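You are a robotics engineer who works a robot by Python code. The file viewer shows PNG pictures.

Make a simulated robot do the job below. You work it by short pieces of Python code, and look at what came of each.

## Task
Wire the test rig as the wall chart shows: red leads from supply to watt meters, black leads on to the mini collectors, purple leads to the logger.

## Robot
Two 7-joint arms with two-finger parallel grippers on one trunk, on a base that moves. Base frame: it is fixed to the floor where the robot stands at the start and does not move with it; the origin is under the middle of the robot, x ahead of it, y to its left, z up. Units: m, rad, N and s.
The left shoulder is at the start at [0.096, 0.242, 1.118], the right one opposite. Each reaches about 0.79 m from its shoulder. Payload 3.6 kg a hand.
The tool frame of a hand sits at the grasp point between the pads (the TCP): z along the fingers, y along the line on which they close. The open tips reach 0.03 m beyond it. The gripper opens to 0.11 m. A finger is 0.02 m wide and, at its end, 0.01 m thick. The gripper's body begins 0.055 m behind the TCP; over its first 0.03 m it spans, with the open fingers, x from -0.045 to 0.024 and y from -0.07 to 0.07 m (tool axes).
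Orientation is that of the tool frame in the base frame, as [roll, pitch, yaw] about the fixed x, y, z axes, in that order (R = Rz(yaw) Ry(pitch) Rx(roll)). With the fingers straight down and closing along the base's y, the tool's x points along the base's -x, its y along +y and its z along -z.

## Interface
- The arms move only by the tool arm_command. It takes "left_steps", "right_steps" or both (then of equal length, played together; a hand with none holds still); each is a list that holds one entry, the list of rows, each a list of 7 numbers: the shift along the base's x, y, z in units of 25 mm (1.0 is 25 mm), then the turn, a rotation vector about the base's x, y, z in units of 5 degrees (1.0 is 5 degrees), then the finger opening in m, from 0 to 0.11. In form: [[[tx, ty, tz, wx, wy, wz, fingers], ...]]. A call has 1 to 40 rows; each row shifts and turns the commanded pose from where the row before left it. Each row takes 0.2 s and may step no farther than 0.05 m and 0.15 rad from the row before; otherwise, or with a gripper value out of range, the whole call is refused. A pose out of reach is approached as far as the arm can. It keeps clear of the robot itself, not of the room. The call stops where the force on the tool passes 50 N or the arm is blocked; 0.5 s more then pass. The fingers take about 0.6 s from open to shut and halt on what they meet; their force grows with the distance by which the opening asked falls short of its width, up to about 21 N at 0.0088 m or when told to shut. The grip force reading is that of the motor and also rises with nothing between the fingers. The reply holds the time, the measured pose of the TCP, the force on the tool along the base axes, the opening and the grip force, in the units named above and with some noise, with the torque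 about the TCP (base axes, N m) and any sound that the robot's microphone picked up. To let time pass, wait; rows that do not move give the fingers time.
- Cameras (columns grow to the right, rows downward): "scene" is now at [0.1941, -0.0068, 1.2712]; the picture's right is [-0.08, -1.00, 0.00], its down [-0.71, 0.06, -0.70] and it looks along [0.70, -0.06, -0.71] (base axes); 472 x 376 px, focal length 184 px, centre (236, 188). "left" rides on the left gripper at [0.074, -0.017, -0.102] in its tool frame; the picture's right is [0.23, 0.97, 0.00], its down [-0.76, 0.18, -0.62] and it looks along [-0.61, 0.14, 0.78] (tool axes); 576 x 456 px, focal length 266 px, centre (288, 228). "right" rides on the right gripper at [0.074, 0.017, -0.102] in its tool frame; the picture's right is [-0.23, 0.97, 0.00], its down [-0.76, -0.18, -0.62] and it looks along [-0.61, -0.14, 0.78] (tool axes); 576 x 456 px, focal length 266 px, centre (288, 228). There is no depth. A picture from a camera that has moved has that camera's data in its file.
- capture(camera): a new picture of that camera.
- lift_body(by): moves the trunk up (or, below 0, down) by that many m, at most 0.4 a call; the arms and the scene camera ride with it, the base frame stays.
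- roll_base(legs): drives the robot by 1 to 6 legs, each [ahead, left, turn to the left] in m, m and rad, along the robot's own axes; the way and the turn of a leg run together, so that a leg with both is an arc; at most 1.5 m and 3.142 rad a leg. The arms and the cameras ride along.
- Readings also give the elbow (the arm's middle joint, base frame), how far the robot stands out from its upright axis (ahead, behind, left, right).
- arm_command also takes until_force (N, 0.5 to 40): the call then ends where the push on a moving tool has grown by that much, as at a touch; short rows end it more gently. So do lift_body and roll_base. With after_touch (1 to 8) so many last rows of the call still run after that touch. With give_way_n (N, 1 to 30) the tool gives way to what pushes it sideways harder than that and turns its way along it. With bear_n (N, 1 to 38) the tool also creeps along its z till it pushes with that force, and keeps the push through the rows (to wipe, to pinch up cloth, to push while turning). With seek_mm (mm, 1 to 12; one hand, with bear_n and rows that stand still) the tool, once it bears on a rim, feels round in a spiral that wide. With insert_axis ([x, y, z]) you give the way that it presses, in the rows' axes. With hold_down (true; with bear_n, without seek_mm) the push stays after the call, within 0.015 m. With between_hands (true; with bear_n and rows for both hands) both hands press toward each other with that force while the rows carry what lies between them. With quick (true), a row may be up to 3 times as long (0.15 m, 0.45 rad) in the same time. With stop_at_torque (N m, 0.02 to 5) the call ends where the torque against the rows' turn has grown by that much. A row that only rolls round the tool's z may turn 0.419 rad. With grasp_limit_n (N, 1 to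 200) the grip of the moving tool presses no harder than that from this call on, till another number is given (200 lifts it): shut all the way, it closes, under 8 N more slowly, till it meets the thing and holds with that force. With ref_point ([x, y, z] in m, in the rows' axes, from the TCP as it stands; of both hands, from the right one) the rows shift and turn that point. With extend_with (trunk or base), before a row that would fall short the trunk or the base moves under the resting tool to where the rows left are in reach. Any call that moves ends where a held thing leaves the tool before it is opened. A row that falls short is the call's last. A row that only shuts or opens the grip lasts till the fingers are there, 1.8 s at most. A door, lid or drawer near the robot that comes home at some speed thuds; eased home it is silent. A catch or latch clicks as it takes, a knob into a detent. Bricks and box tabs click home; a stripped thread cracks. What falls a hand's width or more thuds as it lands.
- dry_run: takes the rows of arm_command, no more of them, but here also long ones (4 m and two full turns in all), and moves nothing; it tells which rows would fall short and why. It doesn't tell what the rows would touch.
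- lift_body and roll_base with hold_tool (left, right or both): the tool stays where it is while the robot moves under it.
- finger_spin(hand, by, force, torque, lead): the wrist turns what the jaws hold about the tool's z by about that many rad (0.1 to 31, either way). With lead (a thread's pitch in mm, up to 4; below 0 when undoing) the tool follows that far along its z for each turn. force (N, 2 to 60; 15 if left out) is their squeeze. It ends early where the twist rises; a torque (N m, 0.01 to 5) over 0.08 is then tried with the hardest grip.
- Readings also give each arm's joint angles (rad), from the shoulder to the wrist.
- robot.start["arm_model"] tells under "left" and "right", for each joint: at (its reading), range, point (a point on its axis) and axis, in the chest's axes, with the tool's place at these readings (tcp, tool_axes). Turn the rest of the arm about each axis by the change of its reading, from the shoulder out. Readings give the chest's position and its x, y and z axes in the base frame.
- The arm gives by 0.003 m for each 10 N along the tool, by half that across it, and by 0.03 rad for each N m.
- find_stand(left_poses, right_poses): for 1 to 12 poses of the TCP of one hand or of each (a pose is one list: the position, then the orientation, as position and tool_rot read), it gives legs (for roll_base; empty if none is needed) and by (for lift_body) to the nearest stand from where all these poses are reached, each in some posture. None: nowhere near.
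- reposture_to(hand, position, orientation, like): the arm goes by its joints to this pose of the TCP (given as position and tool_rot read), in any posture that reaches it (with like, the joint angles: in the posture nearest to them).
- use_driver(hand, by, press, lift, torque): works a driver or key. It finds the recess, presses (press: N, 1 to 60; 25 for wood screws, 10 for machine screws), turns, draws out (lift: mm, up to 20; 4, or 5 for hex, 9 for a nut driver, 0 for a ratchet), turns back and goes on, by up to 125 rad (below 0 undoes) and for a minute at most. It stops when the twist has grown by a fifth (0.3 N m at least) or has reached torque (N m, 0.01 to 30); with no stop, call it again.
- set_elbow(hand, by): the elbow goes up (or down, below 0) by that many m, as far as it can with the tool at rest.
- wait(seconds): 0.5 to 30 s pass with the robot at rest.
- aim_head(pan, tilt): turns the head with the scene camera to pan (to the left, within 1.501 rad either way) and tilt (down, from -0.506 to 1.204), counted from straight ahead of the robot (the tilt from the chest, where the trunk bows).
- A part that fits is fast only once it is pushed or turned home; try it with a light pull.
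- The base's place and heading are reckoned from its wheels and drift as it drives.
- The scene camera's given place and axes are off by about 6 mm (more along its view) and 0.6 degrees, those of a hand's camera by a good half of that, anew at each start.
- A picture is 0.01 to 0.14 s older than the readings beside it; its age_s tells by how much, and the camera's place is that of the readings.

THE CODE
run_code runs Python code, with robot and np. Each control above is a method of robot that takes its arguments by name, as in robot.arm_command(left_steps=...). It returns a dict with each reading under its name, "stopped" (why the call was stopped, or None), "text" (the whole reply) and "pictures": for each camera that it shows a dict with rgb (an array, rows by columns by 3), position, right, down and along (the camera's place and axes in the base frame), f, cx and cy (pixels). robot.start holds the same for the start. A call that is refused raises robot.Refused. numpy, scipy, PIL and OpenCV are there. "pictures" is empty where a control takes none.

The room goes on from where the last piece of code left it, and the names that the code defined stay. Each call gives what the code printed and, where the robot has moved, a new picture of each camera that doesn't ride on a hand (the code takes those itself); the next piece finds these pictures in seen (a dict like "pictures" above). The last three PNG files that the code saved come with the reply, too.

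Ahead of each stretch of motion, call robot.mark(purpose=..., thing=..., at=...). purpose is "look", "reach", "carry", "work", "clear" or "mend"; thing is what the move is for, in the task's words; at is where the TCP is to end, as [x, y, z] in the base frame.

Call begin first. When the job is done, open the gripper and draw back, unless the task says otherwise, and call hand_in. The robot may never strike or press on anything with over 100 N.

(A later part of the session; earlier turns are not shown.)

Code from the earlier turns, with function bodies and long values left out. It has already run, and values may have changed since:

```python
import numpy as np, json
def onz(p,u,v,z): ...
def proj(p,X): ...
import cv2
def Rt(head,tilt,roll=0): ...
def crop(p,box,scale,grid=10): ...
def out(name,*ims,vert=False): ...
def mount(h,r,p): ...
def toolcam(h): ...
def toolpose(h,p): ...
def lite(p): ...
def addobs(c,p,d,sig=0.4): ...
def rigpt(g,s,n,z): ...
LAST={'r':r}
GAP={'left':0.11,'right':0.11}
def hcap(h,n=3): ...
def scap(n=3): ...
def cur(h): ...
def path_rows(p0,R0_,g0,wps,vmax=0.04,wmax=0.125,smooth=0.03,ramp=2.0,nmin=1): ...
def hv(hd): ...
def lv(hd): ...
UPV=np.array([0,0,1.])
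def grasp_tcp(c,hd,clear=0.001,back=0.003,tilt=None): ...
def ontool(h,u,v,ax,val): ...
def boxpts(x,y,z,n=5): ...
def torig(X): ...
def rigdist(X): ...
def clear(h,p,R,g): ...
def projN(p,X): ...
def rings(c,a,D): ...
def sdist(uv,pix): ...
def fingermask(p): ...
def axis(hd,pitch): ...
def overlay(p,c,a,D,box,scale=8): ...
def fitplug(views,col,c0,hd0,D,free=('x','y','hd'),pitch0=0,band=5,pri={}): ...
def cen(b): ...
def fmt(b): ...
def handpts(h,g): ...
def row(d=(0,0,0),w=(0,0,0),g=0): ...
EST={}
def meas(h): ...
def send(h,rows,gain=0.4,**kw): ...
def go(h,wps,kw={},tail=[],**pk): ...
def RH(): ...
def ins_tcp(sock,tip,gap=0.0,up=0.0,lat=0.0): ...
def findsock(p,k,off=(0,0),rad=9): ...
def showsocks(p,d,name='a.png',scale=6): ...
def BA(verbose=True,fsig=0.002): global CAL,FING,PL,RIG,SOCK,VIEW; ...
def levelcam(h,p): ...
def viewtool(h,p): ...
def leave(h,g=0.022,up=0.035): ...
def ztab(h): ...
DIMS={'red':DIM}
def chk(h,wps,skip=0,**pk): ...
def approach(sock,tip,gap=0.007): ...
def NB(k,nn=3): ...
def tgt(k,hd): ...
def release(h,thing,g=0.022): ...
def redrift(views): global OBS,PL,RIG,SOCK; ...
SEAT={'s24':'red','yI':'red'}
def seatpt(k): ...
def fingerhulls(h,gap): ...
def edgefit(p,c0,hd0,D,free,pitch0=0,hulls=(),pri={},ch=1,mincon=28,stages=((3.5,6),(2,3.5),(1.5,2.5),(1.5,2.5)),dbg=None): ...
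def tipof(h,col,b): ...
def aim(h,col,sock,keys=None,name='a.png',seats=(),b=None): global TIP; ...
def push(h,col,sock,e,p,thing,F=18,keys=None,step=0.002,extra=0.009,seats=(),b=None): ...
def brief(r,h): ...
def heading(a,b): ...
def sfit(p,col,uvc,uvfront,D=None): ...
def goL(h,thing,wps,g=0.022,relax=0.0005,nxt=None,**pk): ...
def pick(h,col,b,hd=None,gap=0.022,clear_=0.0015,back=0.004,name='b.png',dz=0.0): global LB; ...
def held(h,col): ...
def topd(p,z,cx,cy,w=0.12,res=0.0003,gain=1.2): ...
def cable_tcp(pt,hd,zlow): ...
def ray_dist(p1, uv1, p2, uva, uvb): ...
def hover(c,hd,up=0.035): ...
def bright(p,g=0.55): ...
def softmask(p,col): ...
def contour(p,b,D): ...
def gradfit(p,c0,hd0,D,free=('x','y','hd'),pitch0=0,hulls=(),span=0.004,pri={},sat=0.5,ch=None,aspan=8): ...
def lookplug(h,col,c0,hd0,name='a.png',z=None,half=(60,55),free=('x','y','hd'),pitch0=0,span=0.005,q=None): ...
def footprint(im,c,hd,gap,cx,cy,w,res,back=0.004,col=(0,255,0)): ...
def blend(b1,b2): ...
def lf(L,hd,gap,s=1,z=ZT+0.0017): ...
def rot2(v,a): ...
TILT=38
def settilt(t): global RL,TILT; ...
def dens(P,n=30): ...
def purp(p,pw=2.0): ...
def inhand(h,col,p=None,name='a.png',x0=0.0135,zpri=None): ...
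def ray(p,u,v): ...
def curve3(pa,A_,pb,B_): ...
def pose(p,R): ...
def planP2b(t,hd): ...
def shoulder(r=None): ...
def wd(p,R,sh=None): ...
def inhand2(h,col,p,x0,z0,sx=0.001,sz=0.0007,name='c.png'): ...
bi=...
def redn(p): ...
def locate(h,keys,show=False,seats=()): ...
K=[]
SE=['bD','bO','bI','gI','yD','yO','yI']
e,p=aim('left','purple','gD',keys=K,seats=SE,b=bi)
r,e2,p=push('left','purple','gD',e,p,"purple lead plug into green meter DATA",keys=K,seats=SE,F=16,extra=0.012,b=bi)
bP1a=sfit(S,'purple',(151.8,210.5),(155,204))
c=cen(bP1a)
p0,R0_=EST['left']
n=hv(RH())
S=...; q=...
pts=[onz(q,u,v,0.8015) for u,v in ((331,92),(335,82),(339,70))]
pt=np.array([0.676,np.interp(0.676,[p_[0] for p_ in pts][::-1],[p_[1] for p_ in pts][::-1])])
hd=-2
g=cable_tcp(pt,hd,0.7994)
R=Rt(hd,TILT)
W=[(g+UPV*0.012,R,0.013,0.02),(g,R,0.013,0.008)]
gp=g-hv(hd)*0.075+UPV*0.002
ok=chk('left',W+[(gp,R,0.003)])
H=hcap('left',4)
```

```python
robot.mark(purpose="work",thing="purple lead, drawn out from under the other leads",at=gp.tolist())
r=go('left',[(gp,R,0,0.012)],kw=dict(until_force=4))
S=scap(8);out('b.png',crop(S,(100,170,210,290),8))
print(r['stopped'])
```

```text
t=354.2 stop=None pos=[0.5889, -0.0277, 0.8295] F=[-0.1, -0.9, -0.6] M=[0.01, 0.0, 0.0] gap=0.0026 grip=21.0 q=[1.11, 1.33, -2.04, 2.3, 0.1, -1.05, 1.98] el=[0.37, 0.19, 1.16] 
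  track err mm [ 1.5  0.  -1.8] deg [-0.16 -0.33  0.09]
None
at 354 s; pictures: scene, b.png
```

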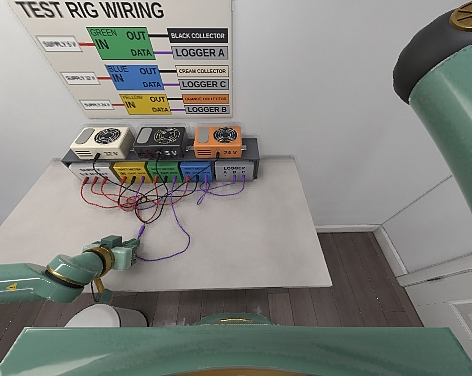

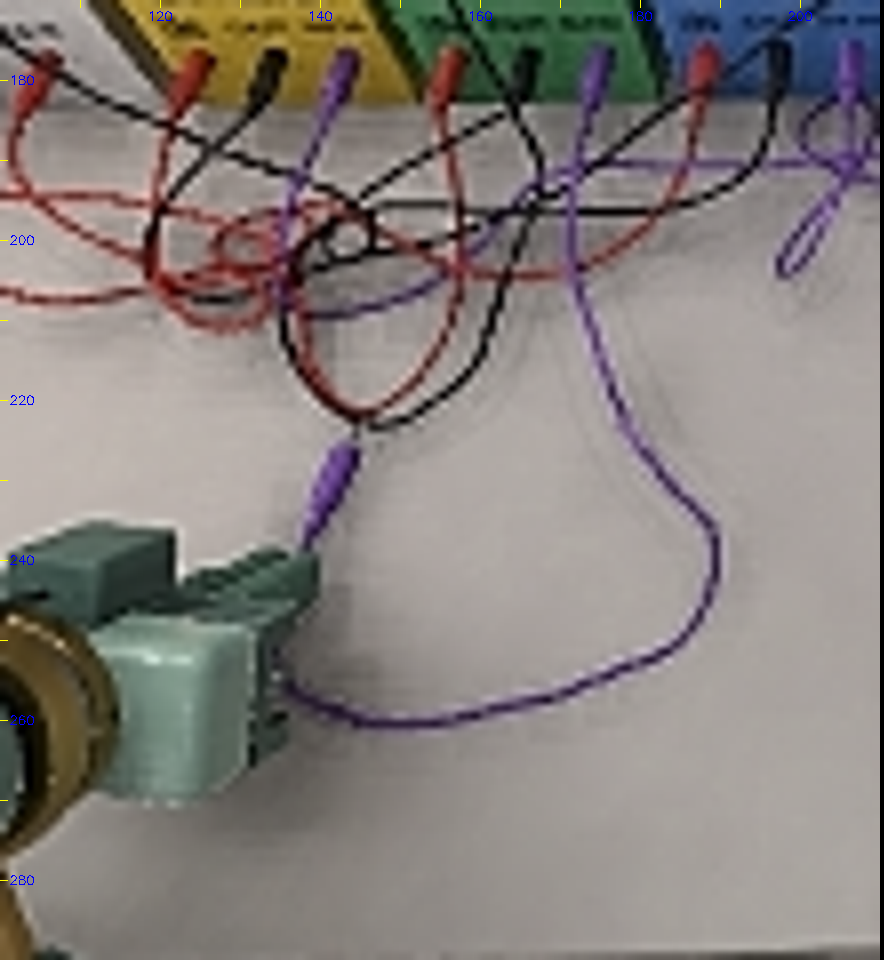

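```python
bP1a=sfit(S,'purple',(142,229.5),(145,223))
c=cen(bP1a);hd=bP1a['hd']
robot.mark(purpose="reach",thing="purple lead plug",at=grasp_tcp(c,hd).tolist())
p0,R0_=EST['left']
r=send('left',[row(g=0.012)]+path_rows(p0,R0_,0.02,[(p0+UPV*0.01+hv(hd)*0.008,R0_,0.02,0.015),(hover(c,hd,0.02),Rt(hd,TILT),0.02,0.02)]))
b,q=lookplug('left','purple',c,hd)
```

```text
scene fit [ 0.6488 -0.0309  0.804 ] hd -1.0 (-2.4) rms 0.19 rig [ 0.046 -0.198]
t=356.4 stop=None pos=[0.6262, -0.0304, 0.8494] F=[0.0, -0.3, -1.2] M=[-0.01, 0.01, -0.02] gap=0.0197 grip=0.0 q=[1.23, 1.29, -2.02, 2.27, 0.28, -1.04, 1.9] el=[0.39, 0.18, 1.16] 
  track err mm [ 1.1  0.4 -0.2] deg [-0.21 -0.2  -0.43]
  plug [ 0.6518 -0.0269  0.804 ] hd 3.6 pitch 0.0 rms 0.17 score 0.00
at 356 s; pictures: scene, a.png
```

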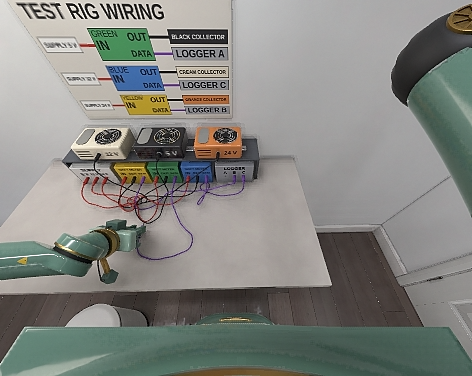

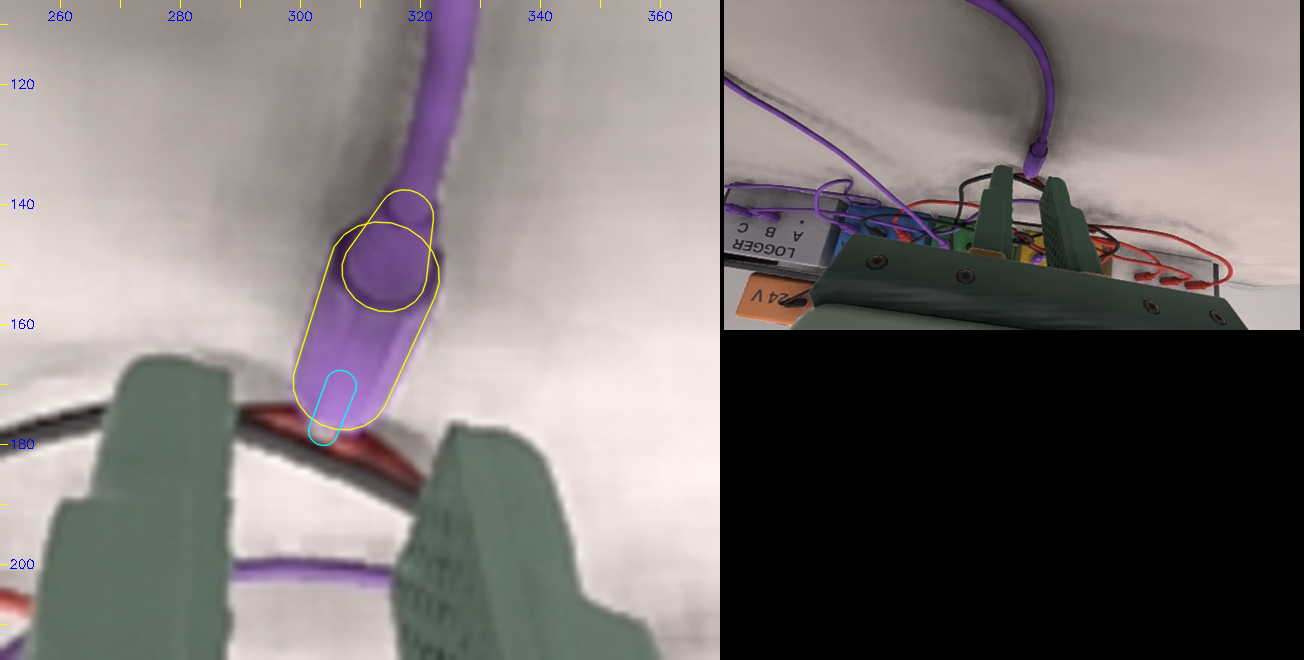

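```python
bi=pick('left','purple',b,gap=0.019,clear_=0.001,back=0.0035,name='c.png');p0=EST['left'][0];h0=b['hd']
xl=(cen(b)-p0)@hv(h0);zt=0.804-p0[2];print(held('left','purple'),'z table',zt,'x look',xl)
if held('left','purple'):
    bi.update(x=xl+0.0012,z=zt,pitch=-0.8);TIP=tipof('left','purple',bi);fin=ins_tcp(SOCK['lA'],TIP,gap=0.007)
    W=[(p0-hv(h0)*0.006+UPV*0.012,Rt(h0,TILT),0,0.015),(p0+np.array([0.0,-0.025,0.05]),Rt(0,35),0,0.03),(np.array([0.69,-0.17,0.91]),Rt(0,33),0,0.035),(ins_tcp(SOCK['lA'],TIP,gap=0.05,up=0.04),Rt(RH(),TILT),0,0.035),
       (ins_tcp(SOCK['lA'],TIP,gap=0.014,up=0.018),Rt(RH(),TILT),0,0.02),(fin,Rt(RH(),TILT),0,0.01)]
    print([round(wd(w[0],w[1]),3) for w in W])
    if chk('left',W) and min(wd(w[0],w[1]) for w in W)>0.26:
        robot.mark(purpose="carry",thing="purple lead plug to logger A",at=fin.tolist())
        r=go('left',W)
        K=[];SE=['lB','lC','bD','bO','bI','gD']
        e,p=aim('left','purple','lA',keys=K,seats=SE,b=bi)
        out('b.png',crop(bright(p,0.7),(0,0,576,300),3))
```

```text
t=358.4 stop=None pos=[0.6348, -0.0273, 0.83] F=[-1.4, -0.3, 3.6] M=[0.01, -0.06, 0.0] gap=0.0098 grip=21.0 q=[1.17, 1.22, -2.0, 2.21, 0.29, -1.11, 2.01] el=[0.41, 0.18, 1.15] 
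  track err mm [0.2 0.6 0.5] deg [ 0.08 -0.06 -0.17]
  in hand x 0.0145 z -0.0254 pitch -2.4 score 0.61
True z table -0.025505937051070293 x look 0.017247542047557348
[np.float64(0.311), np.float64(0.285), np.float64(0.311), np.float64(0.421), np.float64(0.458), np.float64(0.471)]
rows 17 | body-rig [210, 213, 213, 209, 201, 193, 183, 169, 154, 139, 124, 108, 92, 79, 73, 70, 68] | finger-rig [186, 188, 188, 181, 171, 160, 149, 135, 118, 100, 83, 66, 49, 36, 30, 27, 27] | table [0.0416 0.0027] | every row is in reach
t=362.1 stop=None pos=[0.8186, -0.2832, 0.864] F=[-0.2, -0.3, 0.0] M=[-0.04, 0.0, 0.01] gap=0.0098 grip=20.9 q=[1.33, 0.26, -1.79, 1.55, 0.94, -1.46, 2.06] el=[0.6, -0.04, 1.11] 
  track err mm [-0.8 -0.5 -0. ] deg [ 0.01  0.1  -0.03]
  located by ['lB', 'lC', 'bD', 'bO', 'bI', 'gD'] shift mm [ 0.4 -0.4 -1. ] mrad [-0.7  0.2 -1. ] res px [-0.   0.1 -0.2 -0.   0.3 -0.3  0.5  0.1 -0.   0.7 -0.7 -0.7]
  in hand x 0.0170 z -0.0261 pitch -0.8 score 0.47
  tip - socket (s,n,z) mm [-1.25 -7.37 -1.95] pitch -0.9 yaw -0.1
at 362 s; pictures: scene, c.png, a.png, b.png
```

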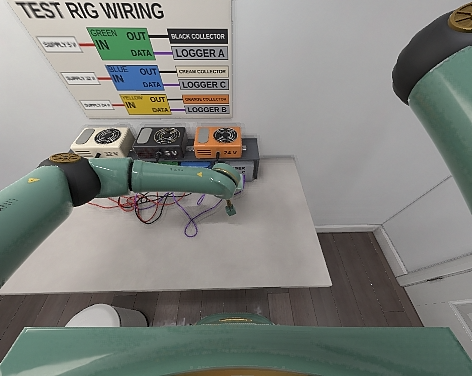

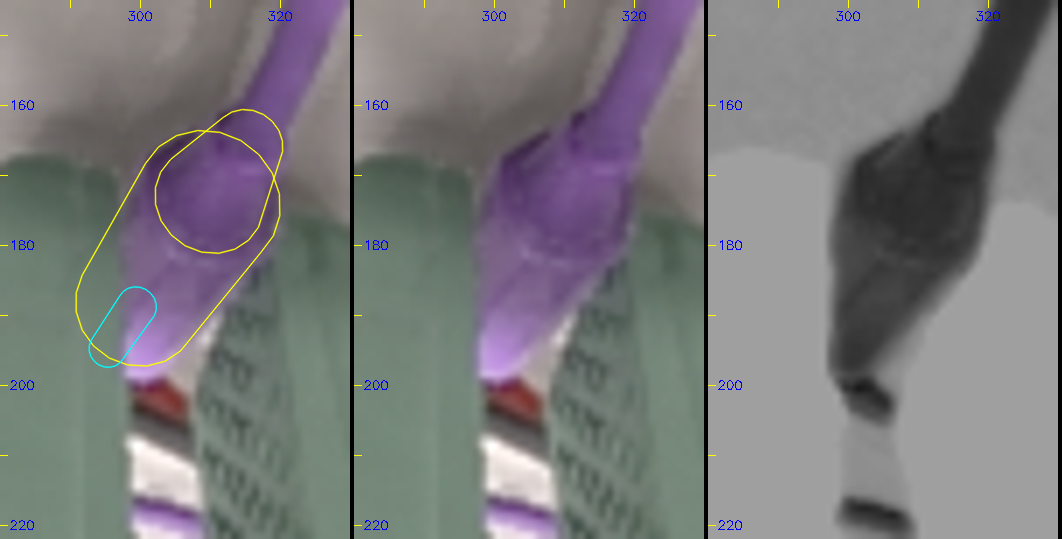

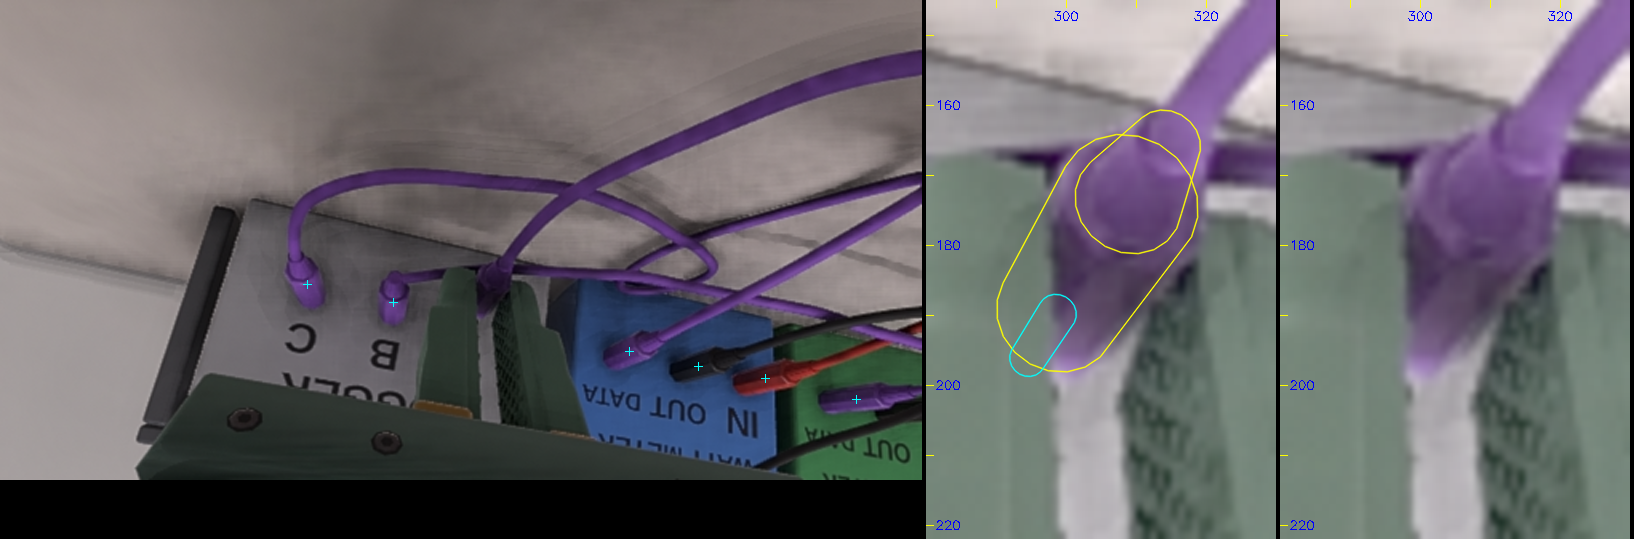

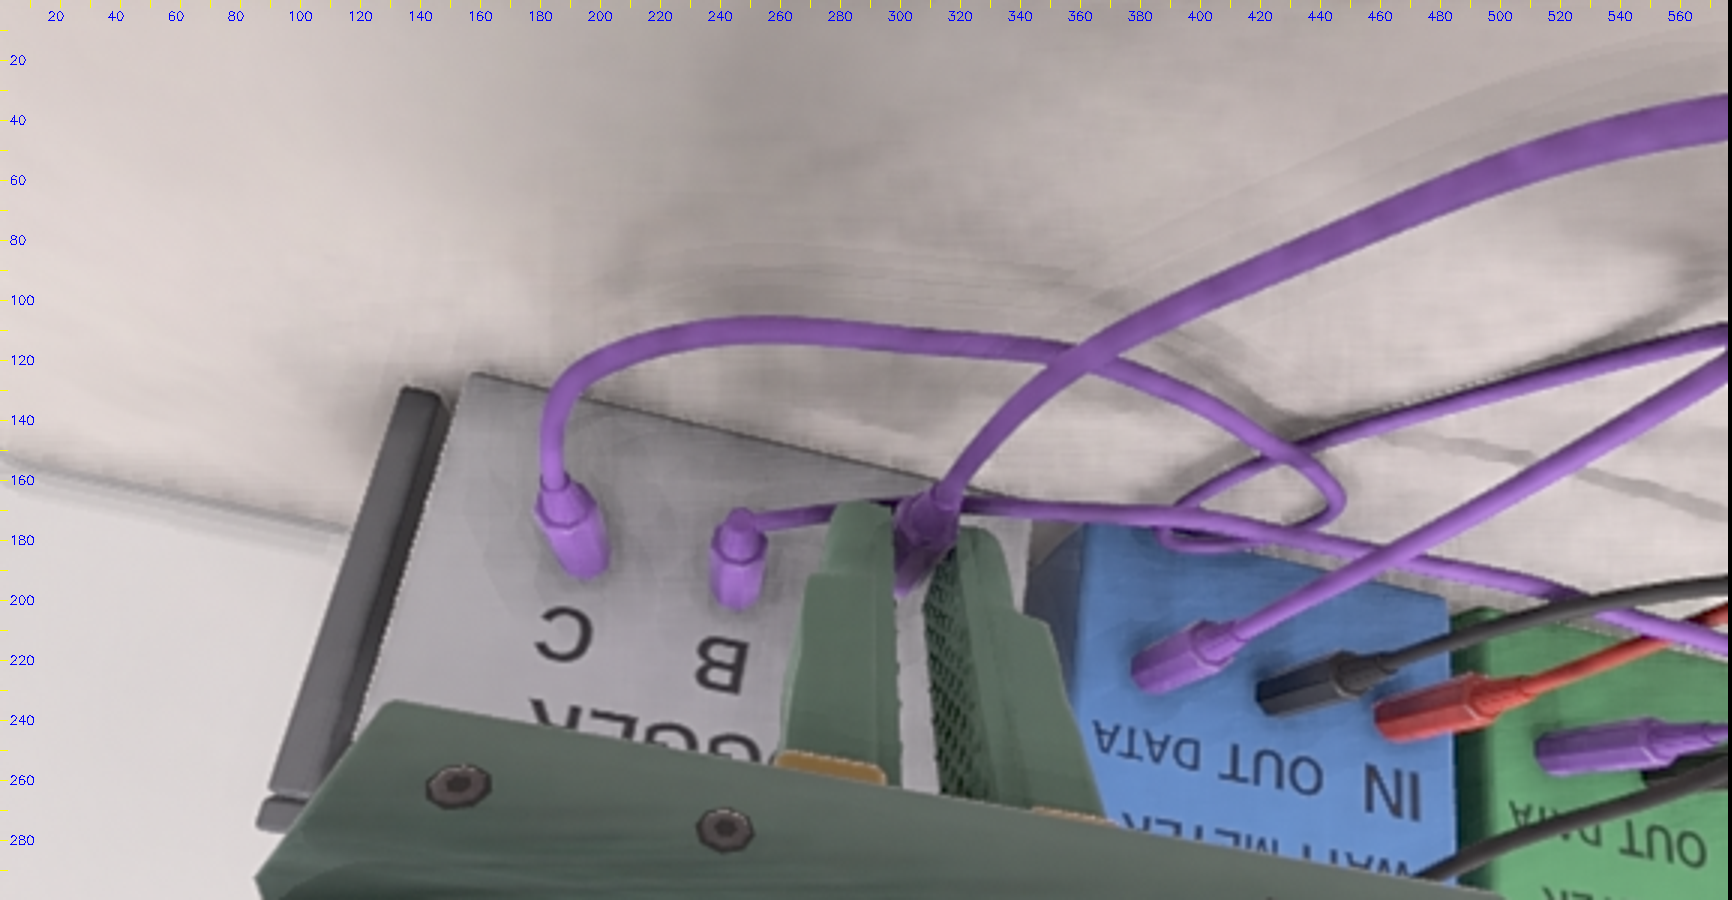

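```python
bi.update(x=0.016,z=-0.0253,pitch=-0.6)
e,p=aim('left','purple','lA',keys=K,seats=SE,b=bi)
r,e2,p=push('left','purple','lA',e,p,"purple lead plug into logger A",keys=K,seats=SE,F=16,extra=0.012,b=bi)
```

```text
located by ['lB', 'lC', 'bD', 'bO', 'bI', 'gD'] shift mm [ 0.4 -0.4 -1. ] mrad [-0.7  0.2 -1. ] res px [-0.1  0.1 -0.2 -0.   0.3 -0.3  0.5  0.  -0.   0.7 -0.7 -0.7]
  in hand x 0.0170 z -0.0261 pitch -0.8 score 0.47
  tip - socket (s,n,z) mm [-1.24 -9.8  -1.65] pitch -0.7 yaw -0.1
t=366.1 stop=stopped in row 18 (left hand): the force on the tool changed by as much as was asked; the commanded pose now l pos=[0.8446, -0.2807, 0.8645] F=[-4.2, 1.4, 1.0] M=[0.04, 0.11, 0.03] gap=0.0098 grip=21.0 q=[1.35, 0.24, -1.79, 1.44, 0.96, -1.38, 1.96] el=[0.61, -0.05, 1.11] ['heard: snap']
  located by ['lB', 'lC', 'bD', 'bO', 'bI', 'gD'] shift mm [-1.8 -1.4 -0.4] mrad [-1.2  0.2 -0.9] res px [-0.1  0.1 -0.4 -0.1  0.3 -0.2  0.6  0.2  0.2  0.8 -0.8 -1.3]
  in hand x 0.0151 z -0.0252 pitch -0.2 score 0.64
  tip - socket (s,n,z) mm [-0.07 15.66 -0.56] pitch -1.2 yaw 0.0
at 366 s; pictures: scene, a.png
```

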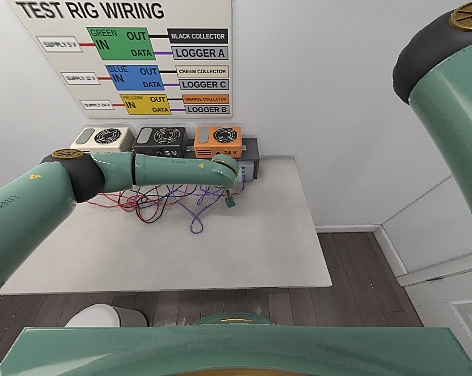

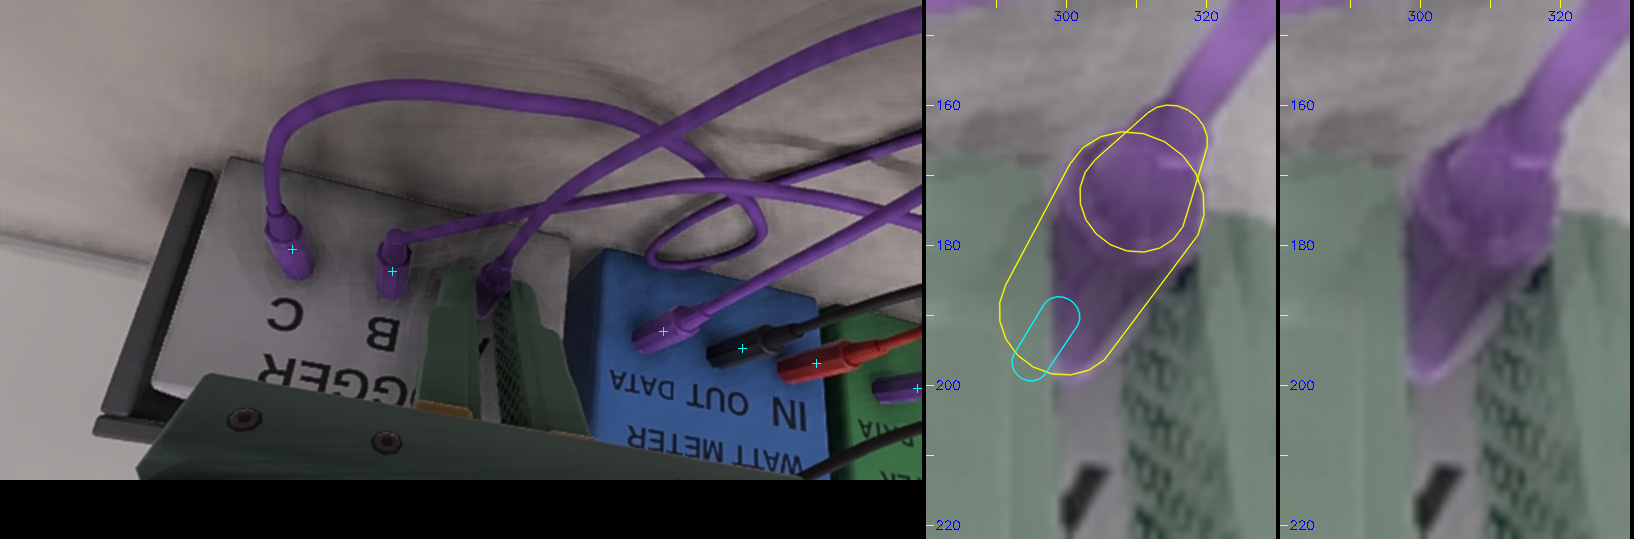

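```python
p0,R0_=EST['left'];n=hv(RH())
W=[(p0+UPV*0.03-n*0.022,R0_,0.018,0.02),(p0+UPV*0.07-n*0.08+lv(RH())*0.03,R0_,0.024,0.035),(np.array([0.69,-0.05,0.95]),Rt(RH(),TILT),0.11,0.04)]
W2=[(np.array([0.58,0.2,1.02]),Rt(0,15),0.11,0.04)]
GAP['left']=0.018;ok=chk('left',W+W2,skip=2);GAP['left']=0.0
print([round(wd(w[0],w[1]),3) for w in W+W2],wd((W[2][0]+W2[0][0])/2,Rt(3,26.5)))
if ok:
    r=goL('left',"purple lead plug in logger A",W,g=0.018)
    H=hcap('left',8)
    robot.mark(purpose="clear",thing="test rig",at=W2[0][0].tolist())
    r=go('left',W2)
    S=scap(10)
    im=crop(bright(H,0.7),(0,0,576,300),3,0)[::-1,::-1].copy();out('a.png',im)
    out('b.png',crop(S,(0,0,280,260),5,0))
    out('c.png',crop(S,(60,140,270,245),8,0))
```

```text
rows 19 | body-rig [45, 54, 69, 93, 119, 135, 145, 155, 165, 175, 184, 194, 204, 214, 225, 235, 246, 255, 258] | finger-rig [3, 12, 28, 50, 76, 92, 102, 112, 122, 131, 143, 156, 170, 184, 199, 213, 228, 239, 243] | table [0.0778 0.0373] | every row is in reach
[np.float64(0.462), np.float64(0.387), np.float64(0.285), np.float64(0.379)] 0.30244722476911706
t=367.3 stop=None pos=[0.8449, -0.2808, 0.8648] F=[0.8, 0.0, 0.4] M=[0.02, 0.01, -0.02] gap=0.0182 grip=0.0 q=[1.35, 0.24, -1.79, 1.45, 0.96, -1.38, 1.97] el=[0.61, -0.05, 1.11] 
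  track err mm [-0.2 -0.4  0.7] deg [ 0.06 -0.51 -0.02]
t=370.2 stop=None pos=[0.6893, -0.0509, 0.9508] F=[-0.4, -0.2, -0.6] M=[0.0, 0.02, -0.02] gap=0.1099 grip=0.0 q=[1.47, 1.22, -1.83, 2.36, 0.88, -1.36, 1.85] el=[0.43, 0.18, 1.18] 
  track err mm [-0.4 -0.5  0.3] deg [-0.06 -0.12 -0.09]
t=372.7 stop=None pos=[0.5804, 0.2013, 1.0202] F=[0.6, 0.1, -0.7] M=[-0.03, 0.02, -0.04] gap=0.1099 grip=0.1 q=[1.63, 1.86, -1.56, 1.98, 1.99, -1.48, 0.47] el=[0.24, 0.19, 1.22] 
  track err mm [0.6 1.8 0.8] deg [-0.17 -0.46 -0.02]
at 373 s; pictures: scene, a.png, b.png, c.png
```

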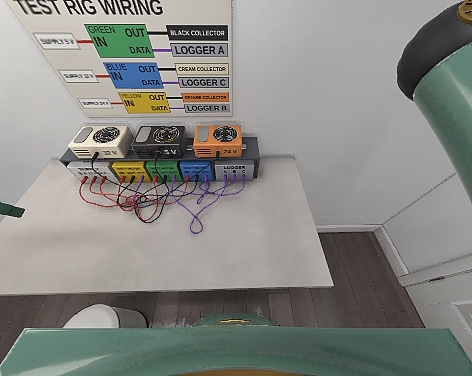

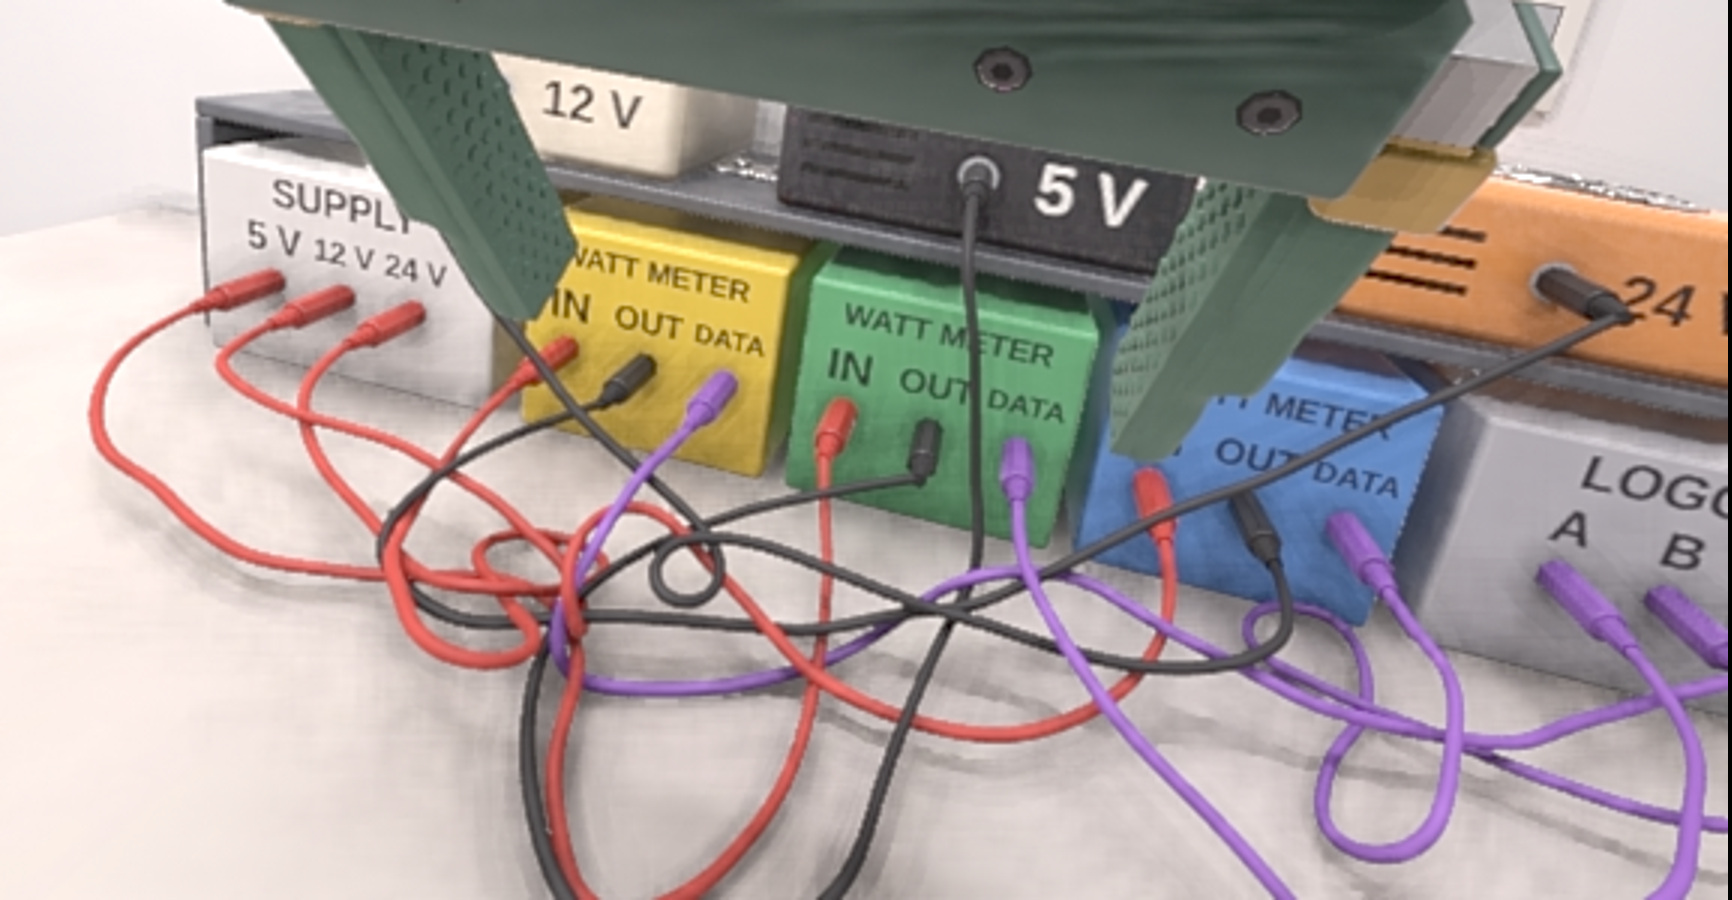

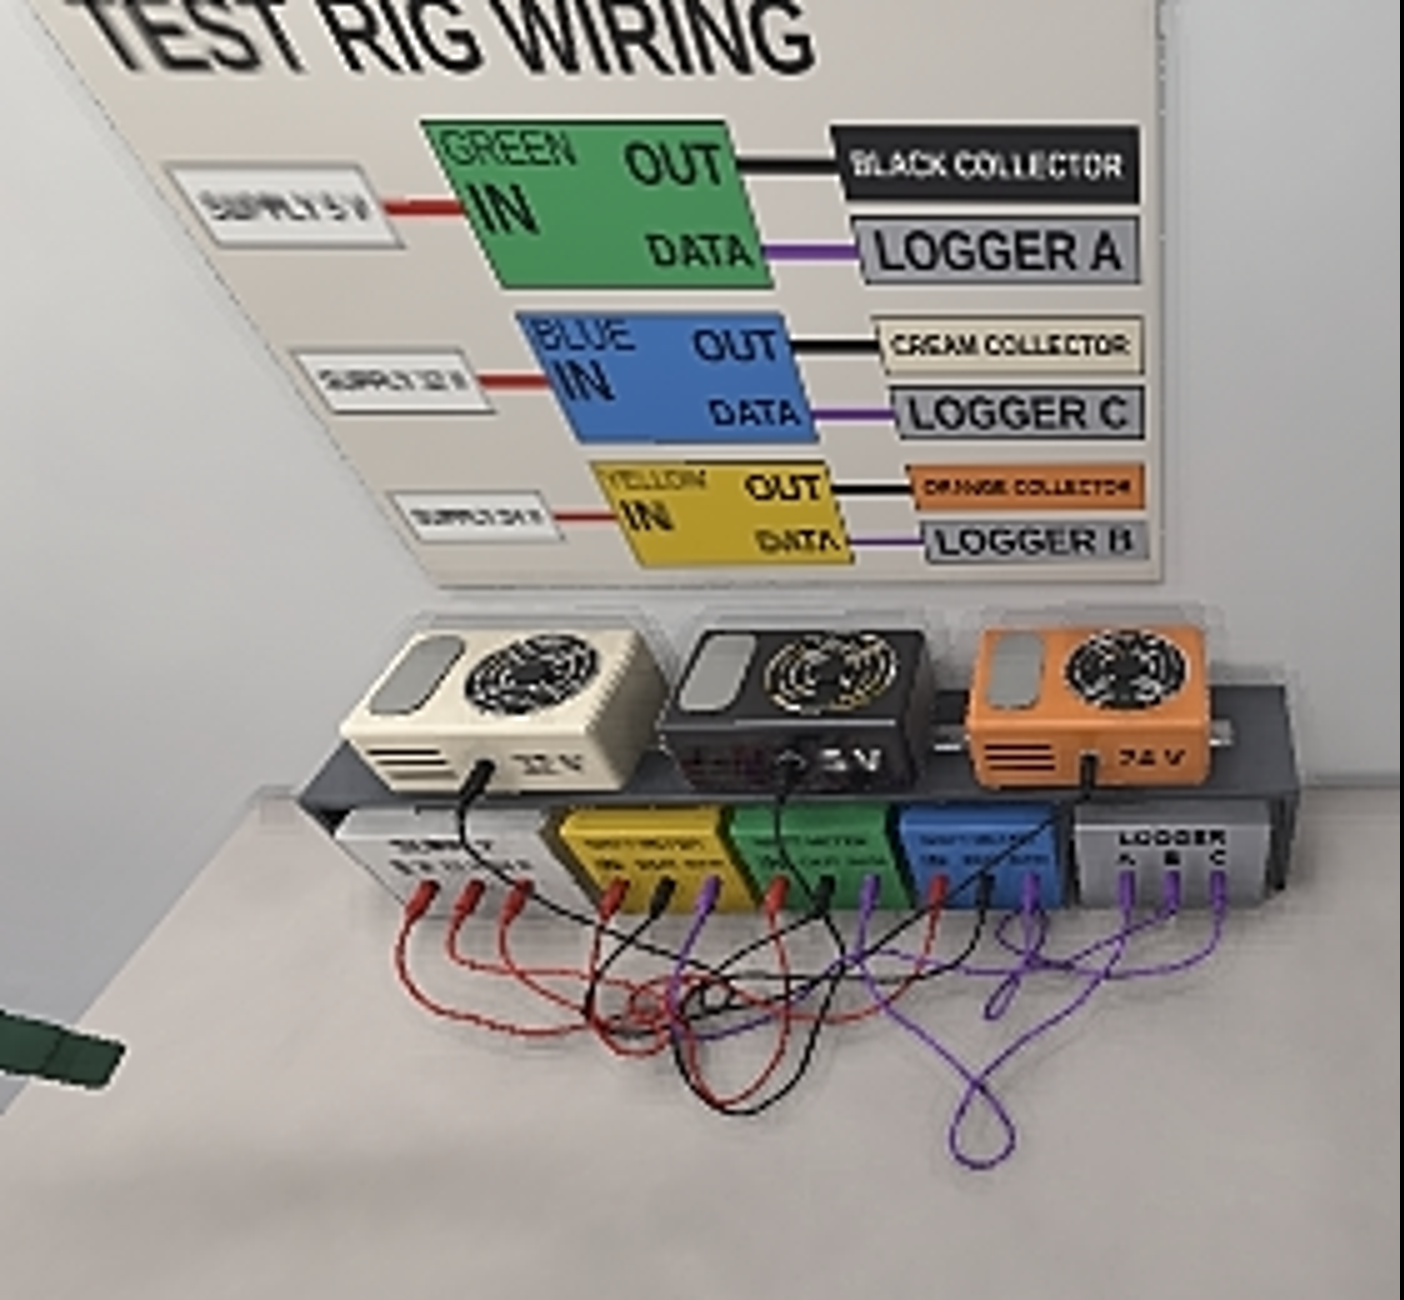

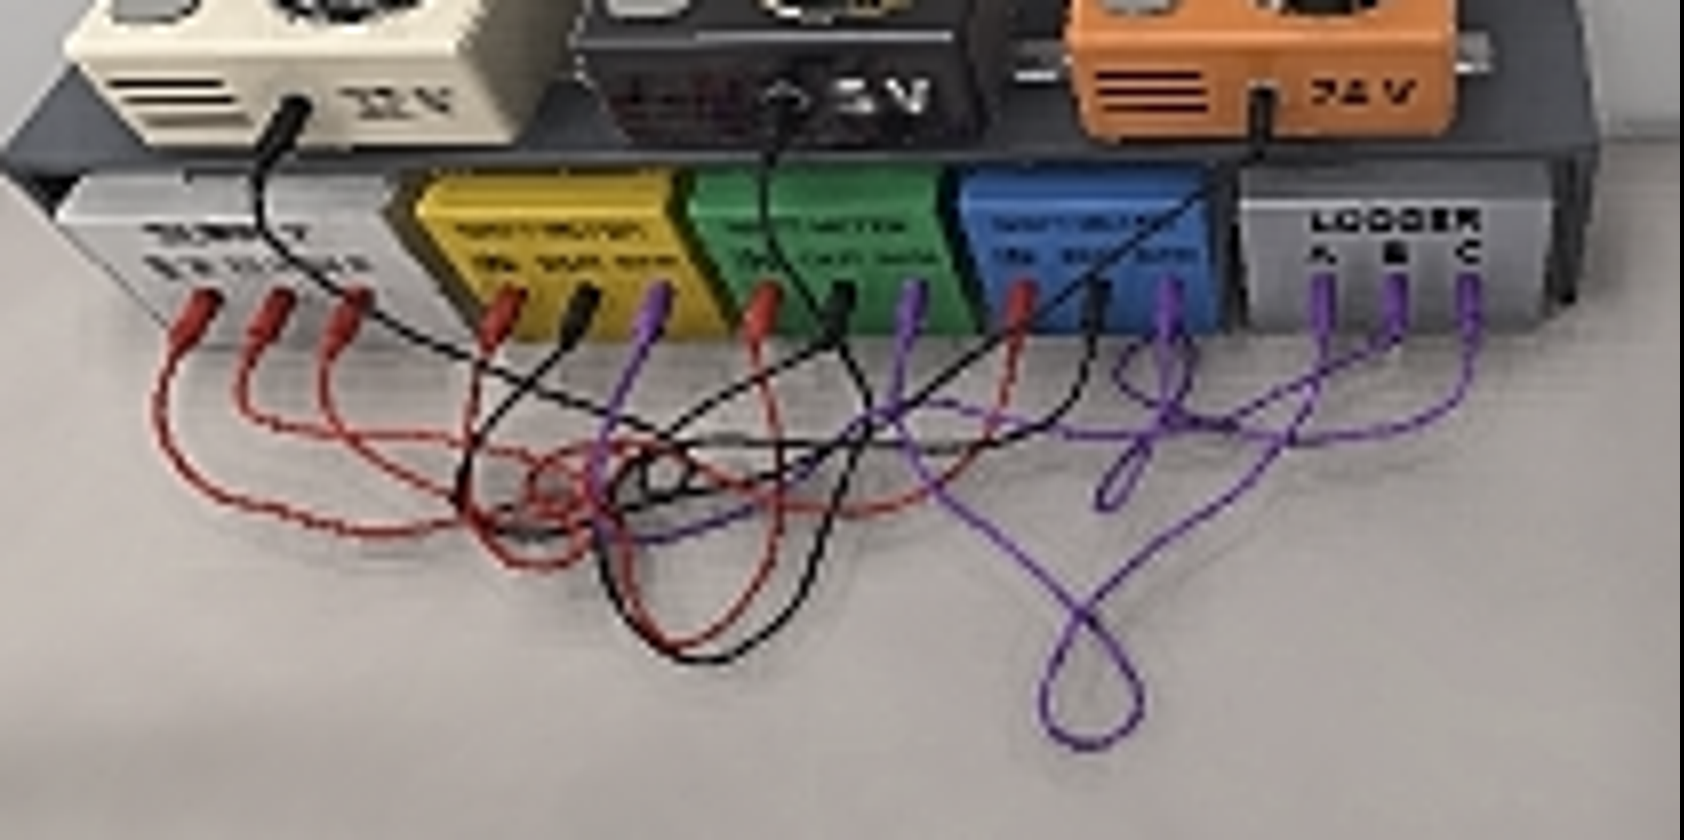

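```python
H2=hcap('left',8);tiles=[]
order=['s5','s12','s24','yI','yO','yD','gI','gO','gD','bI','bO','bD','lA','lB','lC','cream','black','orange']
for k in order:
    src=H
    if k=='cream': src=S
    if k=='lC': src=p
    uv=proj(src,seatpt(k));hw=25 if src is not S else 10
    t=overlay(bright(src,0.7),seatpt(k),axis(RH(),0),DIMS[SEAT[k]],(uv[0]-hw,uv[1]-hw,uv[0]+hw,uv[1]+hw),5 if src is not S else 12)
    t=cv2.resize(np.ascontiguousarray(t),(250,250));cv2.putText(t,k,(170,240),0,0.7,(0,255,0),2);tiles.append(t)
out('a.png',*[np.hstack(tiles[i:i+6]) for i in (0,6,12)],vert=True)
print(len(SEAT),SEAT)
print([l for l in LAST['r']['text'].split('\n') if l.startswith('stops')])
```

```text
18 {'s24': 'red', 'yI': 'red', 's12': 'red', 's5': 'red', 'gI': 'red', 'bI': 'red', 'gO': 'black', 'black': 'black', 'yO': 'black', 'orange': 'black', 'cream': 'black', 'bO': 'black', 'yD': 'purple', 'lB': 'purple', 'lC': 'purple', 'bD': 'purple', 'gD': 'purple', 'lA': 'purple'}
['stops so far: 1, the hardest at 65 N']
at 373 s; pictures: a.png
```

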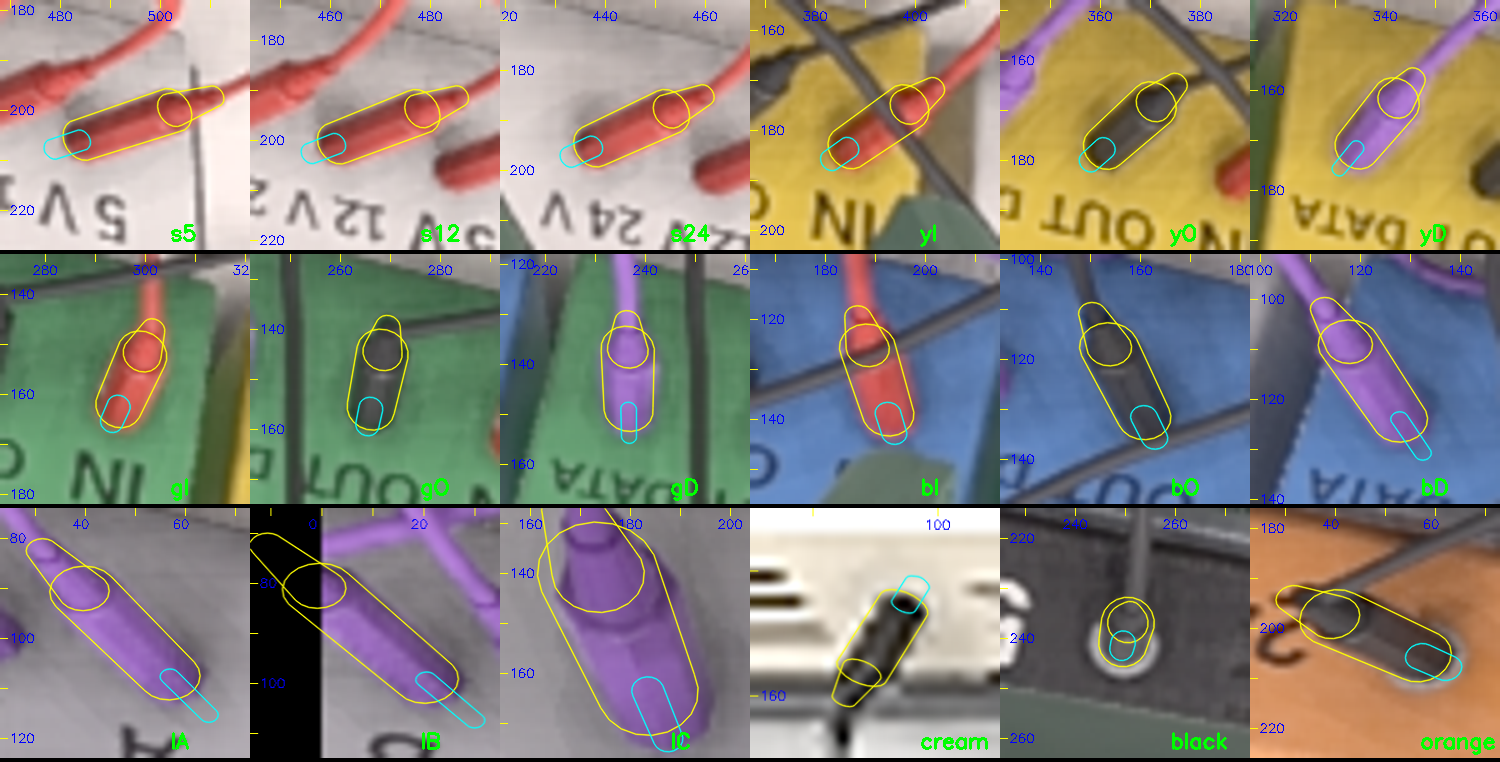

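Request:
hand_in()

```text
Handed in.
```

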